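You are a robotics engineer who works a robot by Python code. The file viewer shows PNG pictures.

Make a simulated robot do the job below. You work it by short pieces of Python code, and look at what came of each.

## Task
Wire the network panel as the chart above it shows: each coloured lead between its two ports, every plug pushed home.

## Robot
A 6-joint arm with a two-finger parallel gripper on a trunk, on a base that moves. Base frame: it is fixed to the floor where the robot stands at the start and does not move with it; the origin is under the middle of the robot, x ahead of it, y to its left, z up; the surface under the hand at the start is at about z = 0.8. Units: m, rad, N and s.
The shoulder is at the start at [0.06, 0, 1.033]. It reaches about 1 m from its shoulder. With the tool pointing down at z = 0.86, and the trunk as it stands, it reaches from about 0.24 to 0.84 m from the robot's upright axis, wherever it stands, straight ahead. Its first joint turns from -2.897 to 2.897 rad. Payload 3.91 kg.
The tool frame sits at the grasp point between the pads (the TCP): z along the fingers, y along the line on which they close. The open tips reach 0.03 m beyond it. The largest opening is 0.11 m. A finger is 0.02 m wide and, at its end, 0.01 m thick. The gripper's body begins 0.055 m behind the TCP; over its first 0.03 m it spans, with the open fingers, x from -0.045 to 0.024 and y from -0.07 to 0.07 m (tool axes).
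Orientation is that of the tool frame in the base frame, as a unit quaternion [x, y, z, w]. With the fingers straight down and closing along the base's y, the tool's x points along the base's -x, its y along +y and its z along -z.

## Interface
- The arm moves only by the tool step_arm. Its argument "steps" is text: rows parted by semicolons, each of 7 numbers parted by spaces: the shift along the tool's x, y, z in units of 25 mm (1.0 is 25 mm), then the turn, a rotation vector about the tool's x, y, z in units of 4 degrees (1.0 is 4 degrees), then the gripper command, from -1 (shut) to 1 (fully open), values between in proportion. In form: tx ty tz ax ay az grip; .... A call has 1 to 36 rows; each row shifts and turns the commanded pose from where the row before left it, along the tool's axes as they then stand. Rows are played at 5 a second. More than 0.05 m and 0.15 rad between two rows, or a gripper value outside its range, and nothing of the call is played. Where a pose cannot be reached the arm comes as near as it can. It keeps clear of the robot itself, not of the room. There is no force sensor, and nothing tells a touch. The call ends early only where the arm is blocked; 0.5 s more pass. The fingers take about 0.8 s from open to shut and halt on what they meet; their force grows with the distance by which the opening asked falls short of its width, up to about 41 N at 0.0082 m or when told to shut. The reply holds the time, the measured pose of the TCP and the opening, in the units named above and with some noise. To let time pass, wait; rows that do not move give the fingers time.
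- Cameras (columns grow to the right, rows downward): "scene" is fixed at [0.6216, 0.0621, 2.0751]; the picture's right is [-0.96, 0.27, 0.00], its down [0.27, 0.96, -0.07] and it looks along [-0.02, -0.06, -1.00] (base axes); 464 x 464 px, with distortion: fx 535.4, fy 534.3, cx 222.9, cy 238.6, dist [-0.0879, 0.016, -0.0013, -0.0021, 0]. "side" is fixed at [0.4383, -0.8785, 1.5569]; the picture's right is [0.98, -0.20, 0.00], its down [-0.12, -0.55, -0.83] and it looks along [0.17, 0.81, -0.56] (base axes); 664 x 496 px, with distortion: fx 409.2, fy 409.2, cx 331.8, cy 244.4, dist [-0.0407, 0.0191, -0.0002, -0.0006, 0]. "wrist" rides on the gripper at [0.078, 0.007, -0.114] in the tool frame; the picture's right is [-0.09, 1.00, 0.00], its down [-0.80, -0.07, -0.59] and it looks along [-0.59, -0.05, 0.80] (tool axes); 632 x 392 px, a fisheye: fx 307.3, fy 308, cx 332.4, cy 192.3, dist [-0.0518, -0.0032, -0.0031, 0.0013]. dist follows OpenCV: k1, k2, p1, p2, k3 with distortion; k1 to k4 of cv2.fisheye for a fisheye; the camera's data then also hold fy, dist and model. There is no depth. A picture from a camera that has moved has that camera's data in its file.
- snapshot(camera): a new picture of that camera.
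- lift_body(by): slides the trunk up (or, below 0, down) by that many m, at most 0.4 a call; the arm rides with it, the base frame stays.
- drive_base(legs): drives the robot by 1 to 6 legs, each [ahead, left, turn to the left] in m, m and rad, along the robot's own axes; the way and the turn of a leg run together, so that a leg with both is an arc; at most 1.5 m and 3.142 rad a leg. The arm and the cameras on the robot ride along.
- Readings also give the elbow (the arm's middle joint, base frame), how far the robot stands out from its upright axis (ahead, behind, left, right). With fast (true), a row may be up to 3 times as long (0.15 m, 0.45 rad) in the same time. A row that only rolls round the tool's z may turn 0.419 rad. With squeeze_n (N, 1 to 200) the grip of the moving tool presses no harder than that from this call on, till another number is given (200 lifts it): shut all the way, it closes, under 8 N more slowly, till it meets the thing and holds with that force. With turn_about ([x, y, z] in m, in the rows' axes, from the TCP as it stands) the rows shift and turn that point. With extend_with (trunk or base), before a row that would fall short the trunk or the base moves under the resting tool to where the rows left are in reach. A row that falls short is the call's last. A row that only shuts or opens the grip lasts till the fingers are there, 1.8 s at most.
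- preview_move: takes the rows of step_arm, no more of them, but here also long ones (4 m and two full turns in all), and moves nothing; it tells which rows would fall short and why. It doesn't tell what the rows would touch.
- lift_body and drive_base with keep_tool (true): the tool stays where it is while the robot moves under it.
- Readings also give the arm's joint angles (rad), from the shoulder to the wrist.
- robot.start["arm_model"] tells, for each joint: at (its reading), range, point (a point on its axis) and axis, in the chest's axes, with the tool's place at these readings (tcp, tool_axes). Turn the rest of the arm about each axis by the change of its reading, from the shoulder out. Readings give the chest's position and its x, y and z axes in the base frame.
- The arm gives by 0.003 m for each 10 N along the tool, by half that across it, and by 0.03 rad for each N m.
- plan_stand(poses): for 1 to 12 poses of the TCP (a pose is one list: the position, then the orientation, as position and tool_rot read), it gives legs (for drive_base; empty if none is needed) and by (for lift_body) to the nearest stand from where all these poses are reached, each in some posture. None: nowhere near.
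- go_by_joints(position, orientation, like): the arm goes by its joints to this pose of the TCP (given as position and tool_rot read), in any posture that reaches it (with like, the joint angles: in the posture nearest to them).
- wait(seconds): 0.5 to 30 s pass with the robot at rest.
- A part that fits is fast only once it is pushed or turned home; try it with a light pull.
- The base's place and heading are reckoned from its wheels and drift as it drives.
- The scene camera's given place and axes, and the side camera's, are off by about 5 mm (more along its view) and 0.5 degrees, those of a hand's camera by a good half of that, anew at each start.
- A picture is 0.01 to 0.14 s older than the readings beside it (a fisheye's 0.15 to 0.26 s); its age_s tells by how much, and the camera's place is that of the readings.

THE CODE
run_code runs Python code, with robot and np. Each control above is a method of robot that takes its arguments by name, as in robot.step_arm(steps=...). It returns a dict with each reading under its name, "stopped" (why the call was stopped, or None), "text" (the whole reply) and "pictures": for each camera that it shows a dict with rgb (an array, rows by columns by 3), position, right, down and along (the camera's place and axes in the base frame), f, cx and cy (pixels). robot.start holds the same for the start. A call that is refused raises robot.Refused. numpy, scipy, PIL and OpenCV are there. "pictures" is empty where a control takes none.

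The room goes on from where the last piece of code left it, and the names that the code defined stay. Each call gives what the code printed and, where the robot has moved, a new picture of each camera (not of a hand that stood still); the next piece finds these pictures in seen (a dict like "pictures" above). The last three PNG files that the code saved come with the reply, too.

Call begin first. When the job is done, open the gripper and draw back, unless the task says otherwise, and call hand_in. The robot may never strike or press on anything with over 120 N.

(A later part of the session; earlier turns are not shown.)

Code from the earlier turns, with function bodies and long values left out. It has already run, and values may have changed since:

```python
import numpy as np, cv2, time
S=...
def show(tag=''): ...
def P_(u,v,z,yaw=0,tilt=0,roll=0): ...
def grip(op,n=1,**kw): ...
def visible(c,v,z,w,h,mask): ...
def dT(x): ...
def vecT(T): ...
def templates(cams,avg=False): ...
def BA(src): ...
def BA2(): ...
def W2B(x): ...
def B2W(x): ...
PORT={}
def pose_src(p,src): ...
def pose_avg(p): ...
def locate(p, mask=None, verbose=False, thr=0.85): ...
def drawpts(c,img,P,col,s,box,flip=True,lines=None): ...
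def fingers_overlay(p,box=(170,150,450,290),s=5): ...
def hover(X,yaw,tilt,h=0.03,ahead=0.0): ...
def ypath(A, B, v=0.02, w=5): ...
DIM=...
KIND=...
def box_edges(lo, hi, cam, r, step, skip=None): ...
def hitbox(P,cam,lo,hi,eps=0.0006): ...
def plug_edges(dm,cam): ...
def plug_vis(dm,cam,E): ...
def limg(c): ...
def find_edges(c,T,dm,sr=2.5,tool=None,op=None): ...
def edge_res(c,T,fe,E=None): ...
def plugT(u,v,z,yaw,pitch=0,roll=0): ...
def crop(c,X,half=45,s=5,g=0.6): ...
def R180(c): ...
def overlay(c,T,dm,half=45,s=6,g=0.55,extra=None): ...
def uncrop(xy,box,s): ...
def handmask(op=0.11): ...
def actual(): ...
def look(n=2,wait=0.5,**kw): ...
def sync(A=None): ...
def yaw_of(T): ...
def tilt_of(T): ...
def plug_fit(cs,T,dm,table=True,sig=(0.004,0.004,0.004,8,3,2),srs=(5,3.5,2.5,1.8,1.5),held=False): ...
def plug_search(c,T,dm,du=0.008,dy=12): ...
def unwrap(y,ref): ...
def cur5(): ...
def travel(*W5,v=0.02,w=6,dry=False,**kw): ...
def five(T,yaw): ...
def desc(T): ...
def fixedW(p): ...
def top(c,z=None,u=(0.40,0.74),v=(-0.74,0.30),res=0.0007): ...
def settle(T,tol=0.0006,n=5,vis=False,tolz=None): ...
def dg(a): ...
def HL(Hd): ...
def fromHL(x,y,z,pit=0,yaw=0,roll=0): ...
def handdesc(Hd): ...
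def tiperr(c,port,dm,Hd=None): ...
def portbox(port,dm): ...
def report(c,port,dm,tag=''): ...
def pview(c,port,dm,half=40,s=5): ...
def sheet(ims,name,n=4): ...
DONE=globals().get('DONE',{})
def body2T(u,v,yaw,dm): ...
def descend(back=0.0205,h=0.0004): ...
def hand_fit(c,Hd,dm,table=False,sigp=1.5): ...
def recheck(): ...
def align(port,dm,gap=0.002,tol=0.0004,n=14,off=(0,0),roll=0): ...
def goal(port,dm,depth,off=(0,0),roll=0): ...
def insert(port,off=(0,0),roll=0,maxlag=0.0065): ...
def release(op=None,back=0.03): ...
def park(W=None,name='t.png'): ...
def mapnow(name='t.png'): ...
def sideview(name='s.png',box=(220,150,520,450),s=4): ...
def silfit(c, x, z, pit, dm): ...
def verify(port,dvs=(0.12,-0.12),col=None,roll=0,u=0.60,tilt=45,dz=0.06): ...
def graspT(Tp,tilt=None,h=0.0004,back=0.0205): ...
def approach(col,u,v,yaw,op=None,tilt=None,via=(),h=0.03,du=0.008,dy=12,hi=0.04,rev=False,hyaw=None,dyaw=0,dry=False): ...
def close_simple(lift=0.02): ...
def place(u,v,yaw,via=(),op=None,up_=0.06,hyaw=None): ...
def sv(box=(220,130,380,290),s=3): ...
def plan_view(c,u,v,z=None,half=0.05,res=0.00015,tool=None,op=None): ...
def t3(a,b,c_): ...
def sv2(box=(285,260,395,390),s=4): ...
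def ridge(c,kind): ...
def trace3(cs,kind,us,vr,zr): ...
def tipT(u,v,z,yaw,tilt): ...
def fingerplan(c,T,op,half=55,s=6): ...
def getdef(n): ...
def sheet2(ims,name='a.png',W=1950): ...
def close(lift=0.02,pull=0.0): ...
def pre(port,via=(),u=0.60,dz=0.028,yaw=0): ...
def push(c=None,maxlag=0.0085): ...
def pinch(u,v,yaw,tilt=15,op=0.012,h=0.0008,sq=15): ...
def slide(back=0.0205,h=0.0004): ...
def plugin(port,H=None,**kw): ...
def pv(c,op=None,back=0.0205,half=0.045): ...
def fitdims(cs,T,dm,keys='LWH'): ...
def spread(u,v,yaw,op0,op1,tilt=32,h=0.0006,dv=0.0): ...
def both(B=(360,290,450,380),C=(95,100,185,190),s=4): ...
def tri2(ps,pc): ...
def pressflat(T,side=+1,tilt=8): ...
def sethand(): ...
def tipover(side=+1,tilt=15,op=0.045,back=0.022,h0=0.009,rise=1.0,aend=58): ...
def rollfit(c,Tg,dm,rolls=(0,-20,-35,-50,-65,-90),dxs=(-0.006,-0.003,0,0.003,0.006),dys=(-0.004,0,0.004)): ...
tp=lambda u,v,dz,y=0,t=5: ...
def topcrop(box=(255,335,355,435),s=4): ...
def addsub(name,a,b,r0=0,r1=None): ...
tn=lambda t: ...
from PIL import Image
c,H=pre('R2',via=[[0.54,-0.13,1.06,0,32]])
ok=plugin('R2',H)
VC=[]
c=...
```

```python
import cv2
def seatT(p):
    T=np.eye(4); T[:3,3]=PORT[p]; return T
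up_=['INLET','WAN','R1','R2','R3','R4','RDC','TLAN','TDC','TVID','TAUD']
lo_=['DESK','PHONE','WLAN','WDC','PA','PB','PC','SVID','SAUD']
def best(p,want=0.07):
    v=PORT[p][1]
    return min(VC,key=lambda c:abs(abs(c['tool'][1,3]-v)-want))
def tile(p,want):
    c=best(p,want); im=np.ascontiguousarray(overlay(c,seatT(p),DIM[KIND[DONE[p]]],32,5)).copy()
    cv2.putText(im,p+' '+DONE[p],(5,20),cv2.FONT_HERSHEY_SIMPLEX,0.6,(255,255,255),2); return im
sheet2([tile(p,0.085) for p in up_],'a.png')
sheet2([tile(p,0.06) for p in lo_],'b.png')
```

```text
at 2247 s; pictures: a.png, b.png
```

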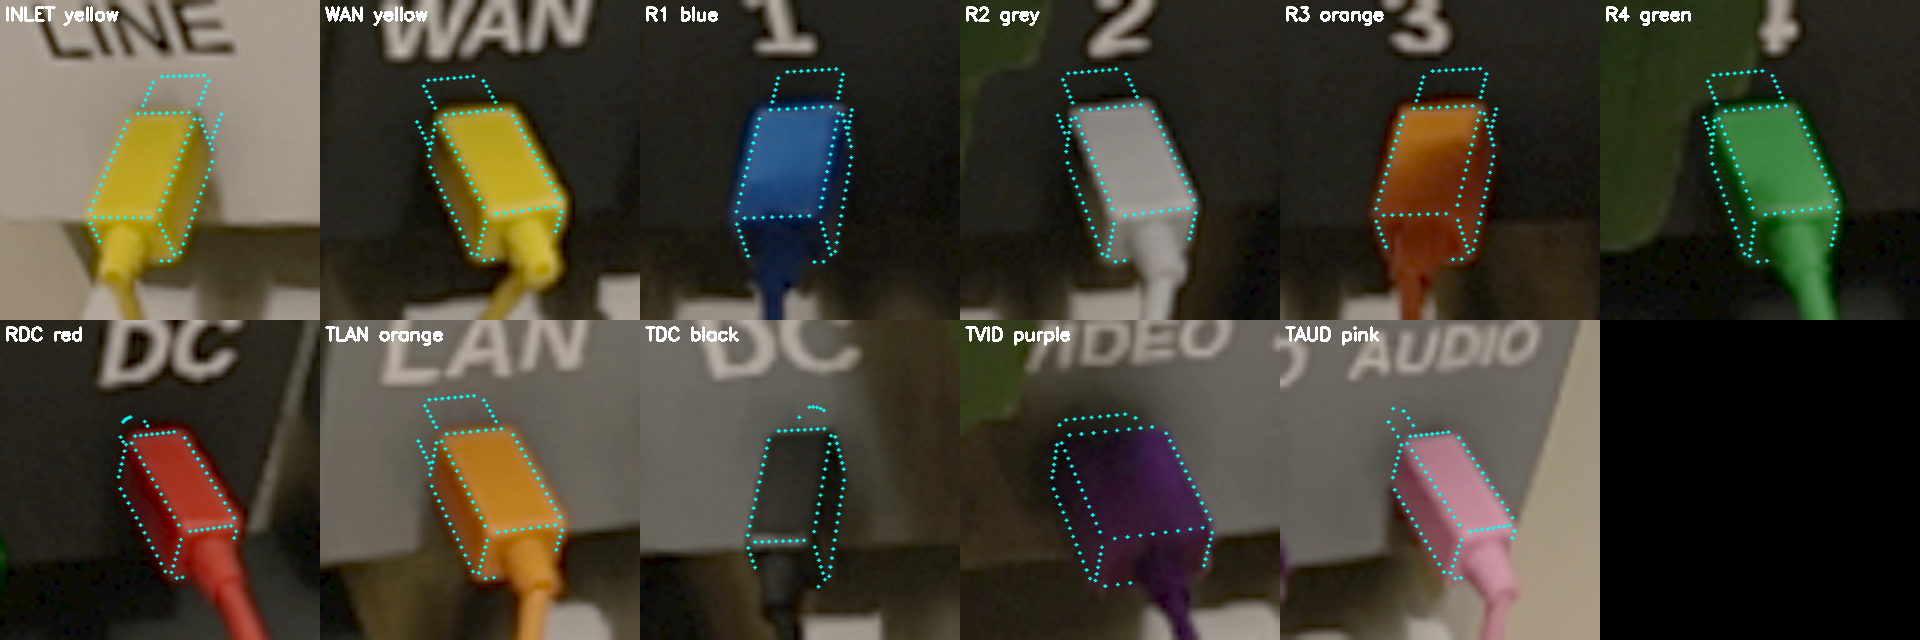

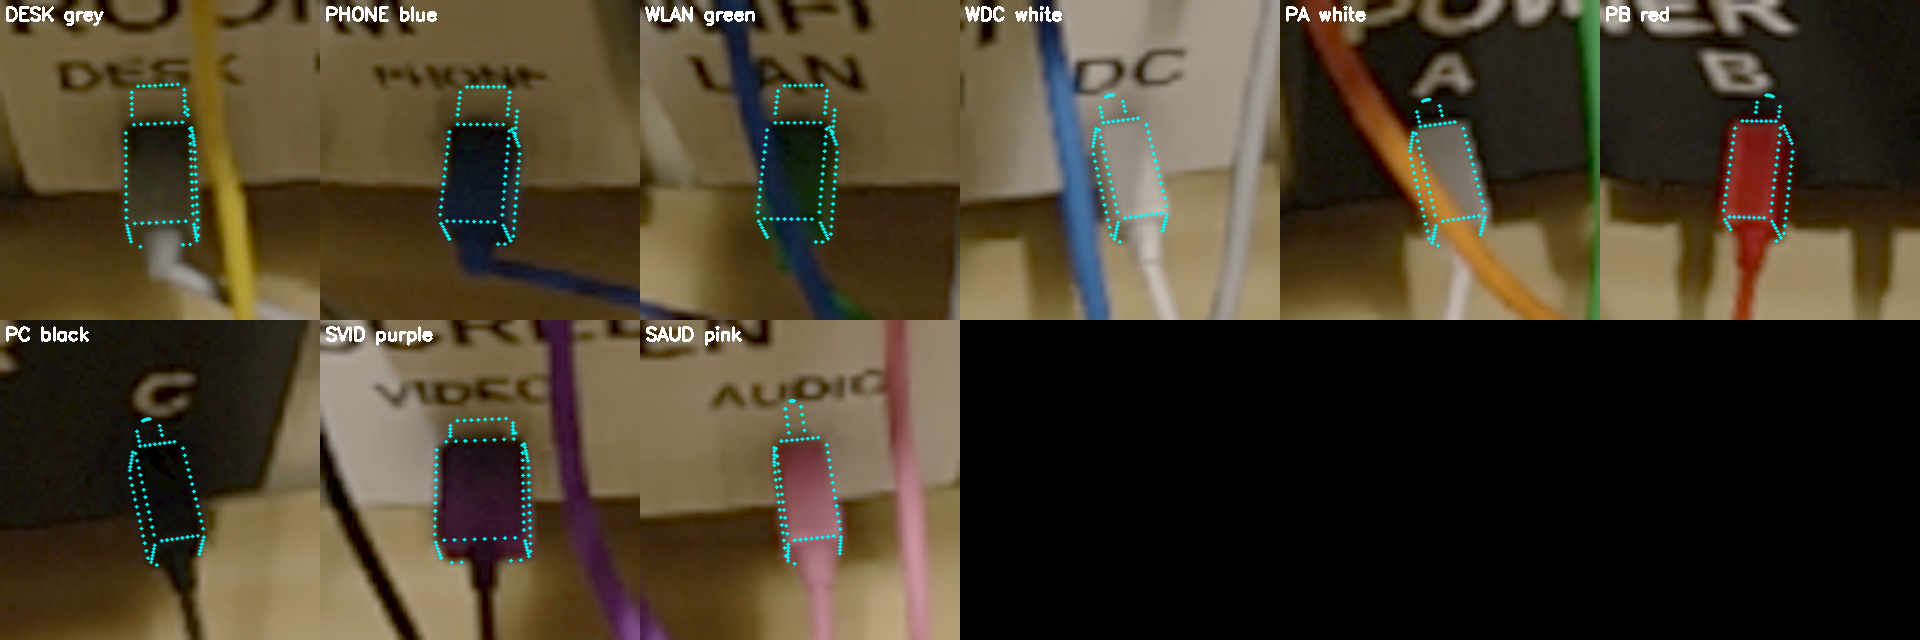

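```python
sync(); travel([0.52,-0.40,1.12,0,32],[0.40,-0.22,1.12,0,45],v=0.02,w=5)
grip(0.11,squeeze_n=200)
c=look(3,0.8); show()
Image.fromarray(np.clip(c['rgb'][::-1,::-1],0,255).astype(np.uint8)).resize((1580,980),Image.LANCZOS).save('w.png')
ss=np.mean([robot.snapshot(camera='side')['pictures']['side']['rgb'].astype(float) for _ in range(4)],0)
Image.fromarray(np.clip(ss[25:225,325:475]*1.3,0,255).astype(np.uint8)).resize((900,1200),Image.LANCZOS).save('s.png')
```

```text
t=2253 p [ 0.4292 -0.2747  1.1163] err mm [ 29.2 -54.7  -3.7] deg [-0.23  3.75  0.19] open 0.1095 q [-0.51 -0.19  0.    1.74 -0.13  0.87  0.2 ] chest z 0.8939
at 2253 s; pictures: scene, wrist, side, w.png, s.png
```

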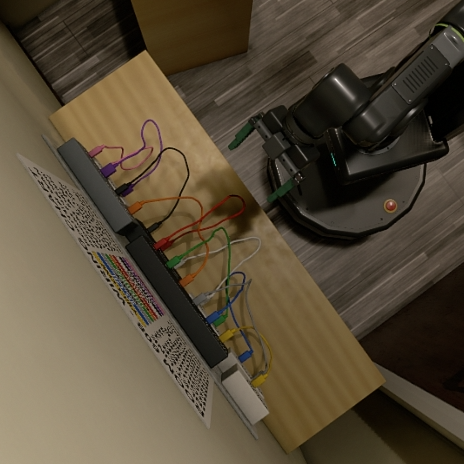

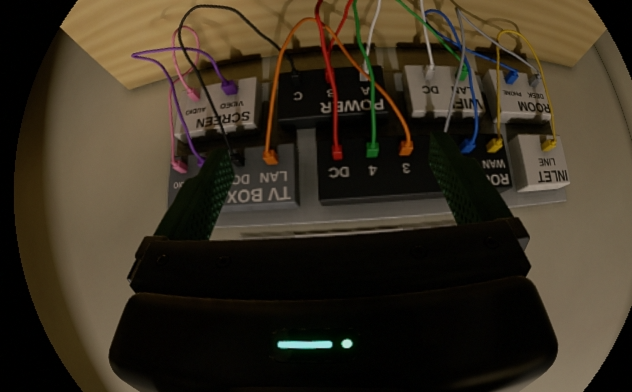

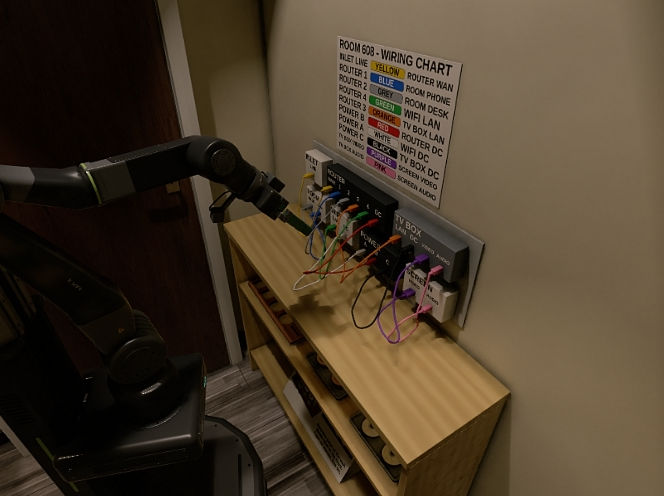

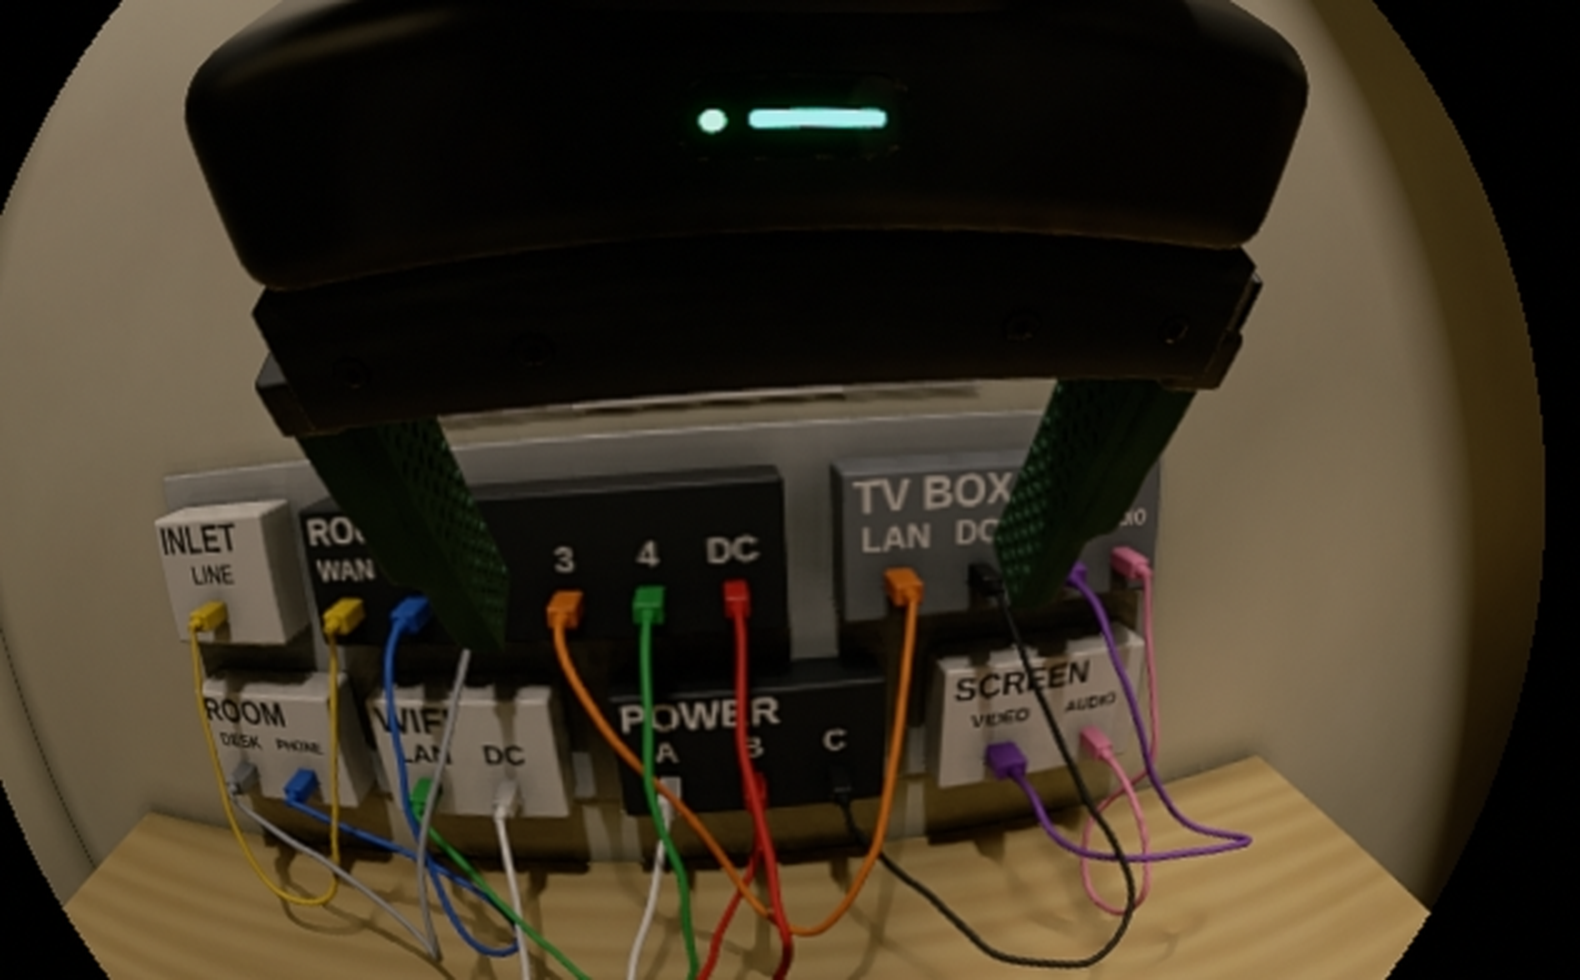

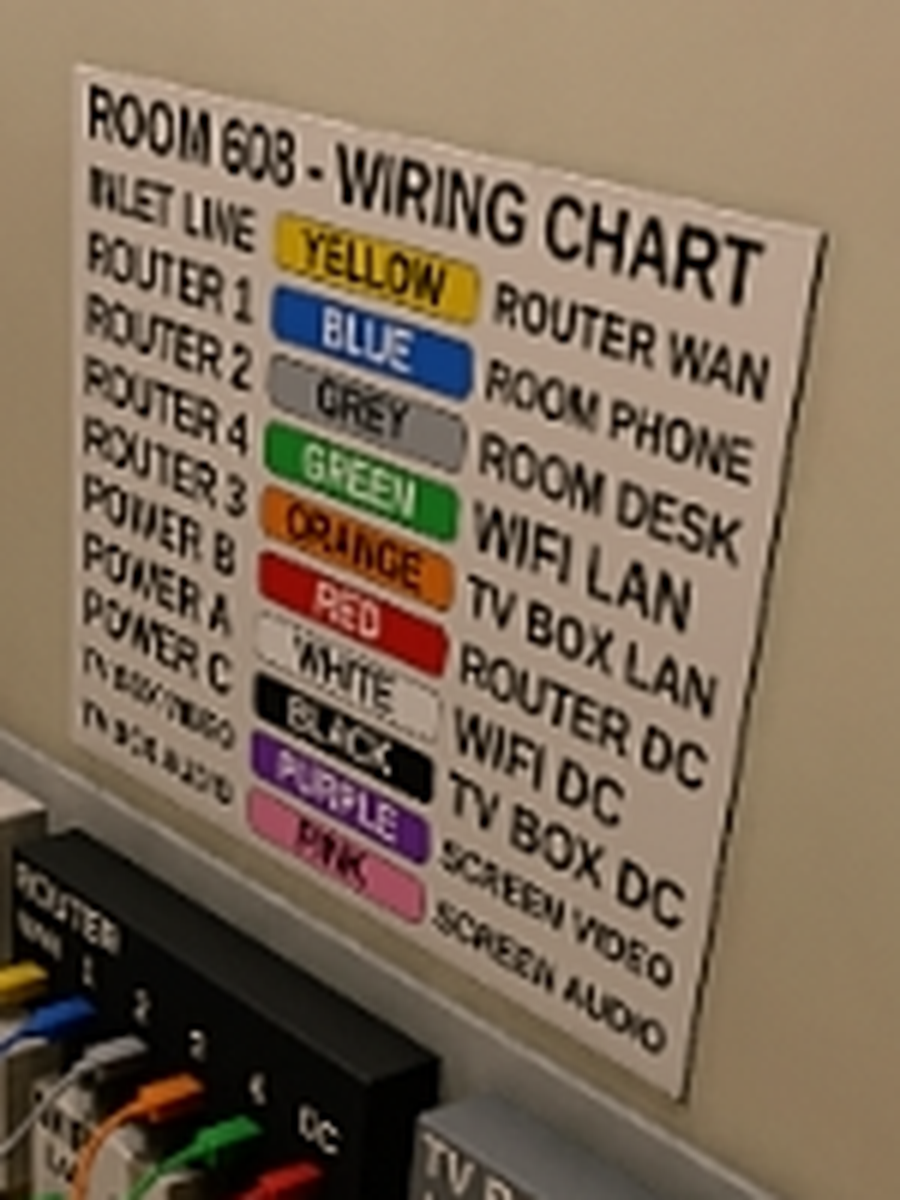

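```python
sync()
try: print(travel([0.40,-0.22,1.12,0,45],dry=True))
except Exception as e: print('ERR',e)
r=robot.wait(seconds=5); print(r['text'][:900])
```

```text
check: clear(finger,body,arm) [0.2328 0.2853 0.3321] ikerr 0.0000 maxjump 0.10 min wrist 0.86 q_end [-0.79 -0.28  0.    1.86 -0.4   0.86  0.58]
(array([0.2328, 0.2853, 0.3321]), np.float64(1.8885710620838938e-09), np.float64(0.10338809291439727), array([-0.785 , -0.2791,  0.    ,  1.8617, -0.4003,  0.8639,  0.5833]))
clock: 2258.2
position: [0.4951, -0.1121, 1.1164]
tool_rot: [-0.165, 0.921, 0.06, 0.347]
opening: 0.1095
joint angles: [-0.508, -0.187, 0.0, 1.744, -0.134, 0.874, 0.199]
elbow: [0.0227, -0.2765, 1.3079]
trunk travel left (down, up): [-0.31, 0.23]
robot x, y, heading: [0.0715, -0.2116, -0.002]
stands out: [0.468, 0.28, 0.28, 0.28]
chest position: [0.0741, -0.2121, 0.8939]
chest axes: [[1.0, -0.0032, 0.0003], [0.0032, 1.0, 0.0], [-0.0003, 0.0, 1.0]]
at 2258 s; pictures: scene, wrist, side
```

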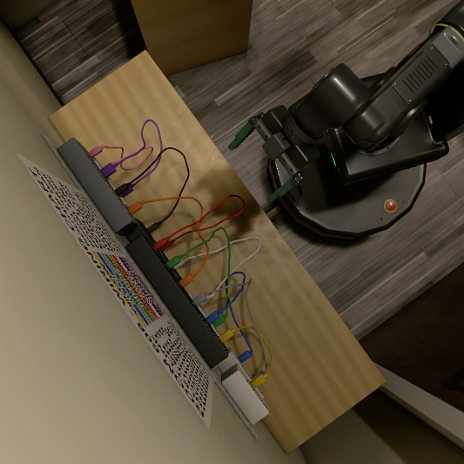

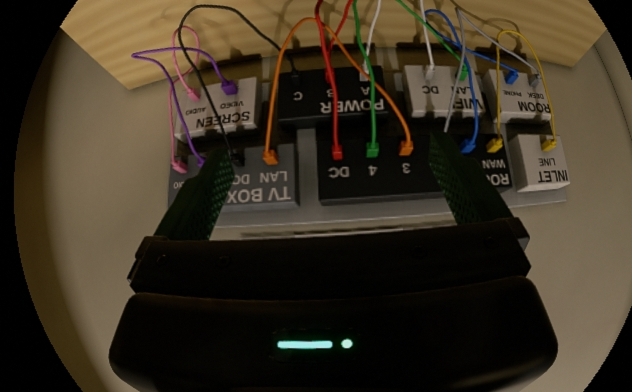

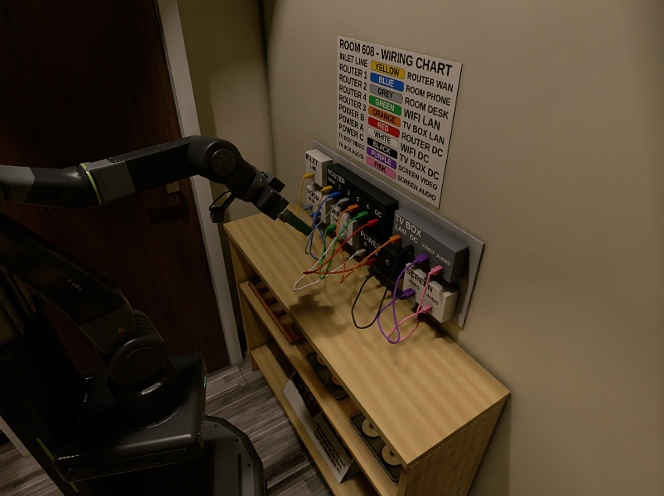

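```python
from scipy.spatial.transform import Rotation as Rr
sync()
c=look(1); Tn=c['tool']; Tg=P_(0.40,-0.22,1.12,0,45)
Dl=np.linalg.inv(Tn)@Tg
row=np.r_[Dl[:3,3]/0.025, np.degrees(Rr.from_matrix(Dl[:3,:3]).as_rotvec())/4]/4
r=robot.preview_move(steps=';'.join(' '.join('%.3f'%x for x in row)+' 1' for _ in range(4)))
print(r['text'][:1200])
```

```text
would fall short: row 1, 2, 3, 4 (row 1: the arm would meet the robot's body; short by 0.014 m and 0.017 rad; another posture of the arm reaches the last pose; with extend_with the robot looks for a place from which the rows are in reach)
at 2259 s; pictures: scene, wrist, side
```

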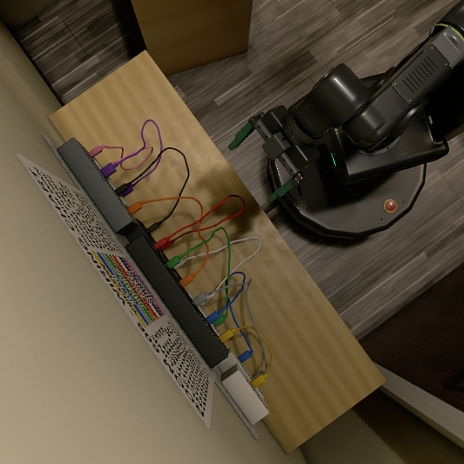

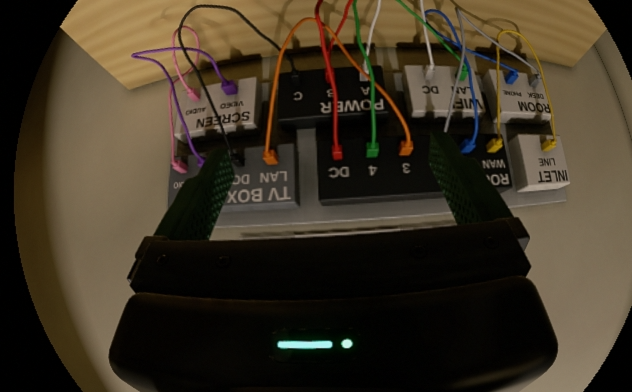

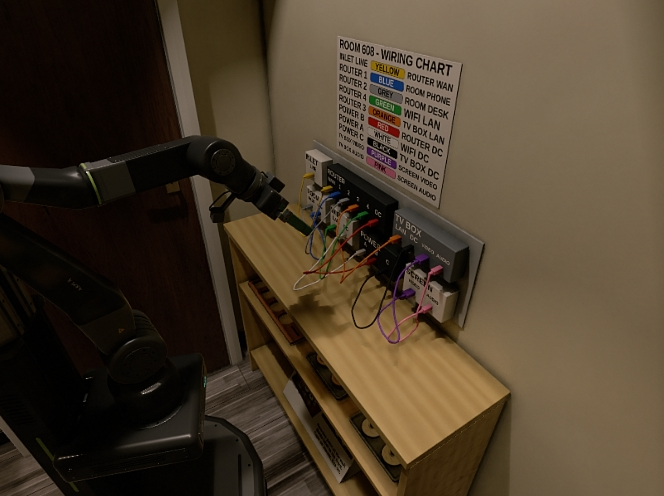

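```python
sync(); travel([0.44,-0.34,1.17,0,25],v=0.015,w=4,grip=1.0)
r=robot.wait(seconds=2); show(); print(r['opening'])
```

```text
t=2260 p [ 0.4415 -0.3379  1.1714] err mm [1.5 2.1 1.4] deg [0.14 0.09 0.18] open 0.1095 q [-0.26 -0.02  0.    1.35  0.04  1.38 -0.09] chest z 0.8939 
0.1095
at 2262 s; pictures: scene, wrist, side
```

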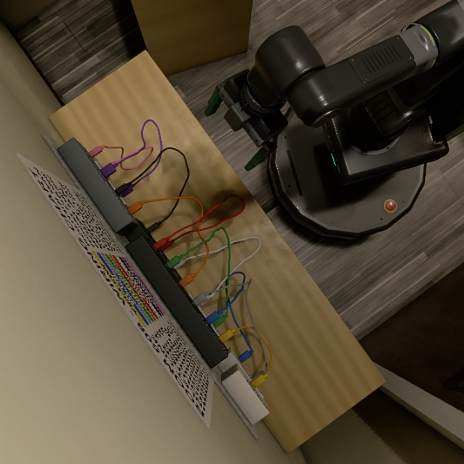

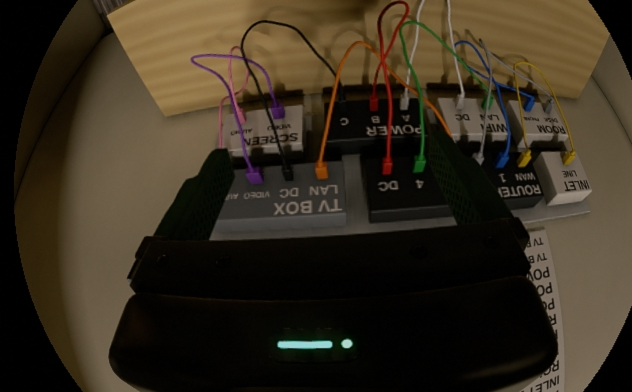

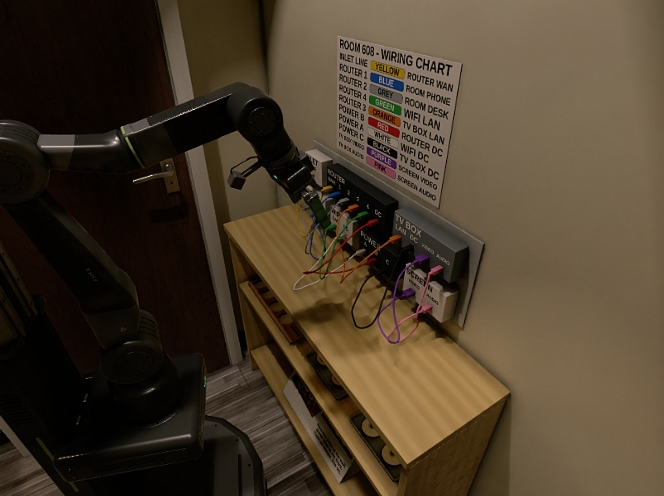

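Request:
hand_in()

```text
Handed in.
```

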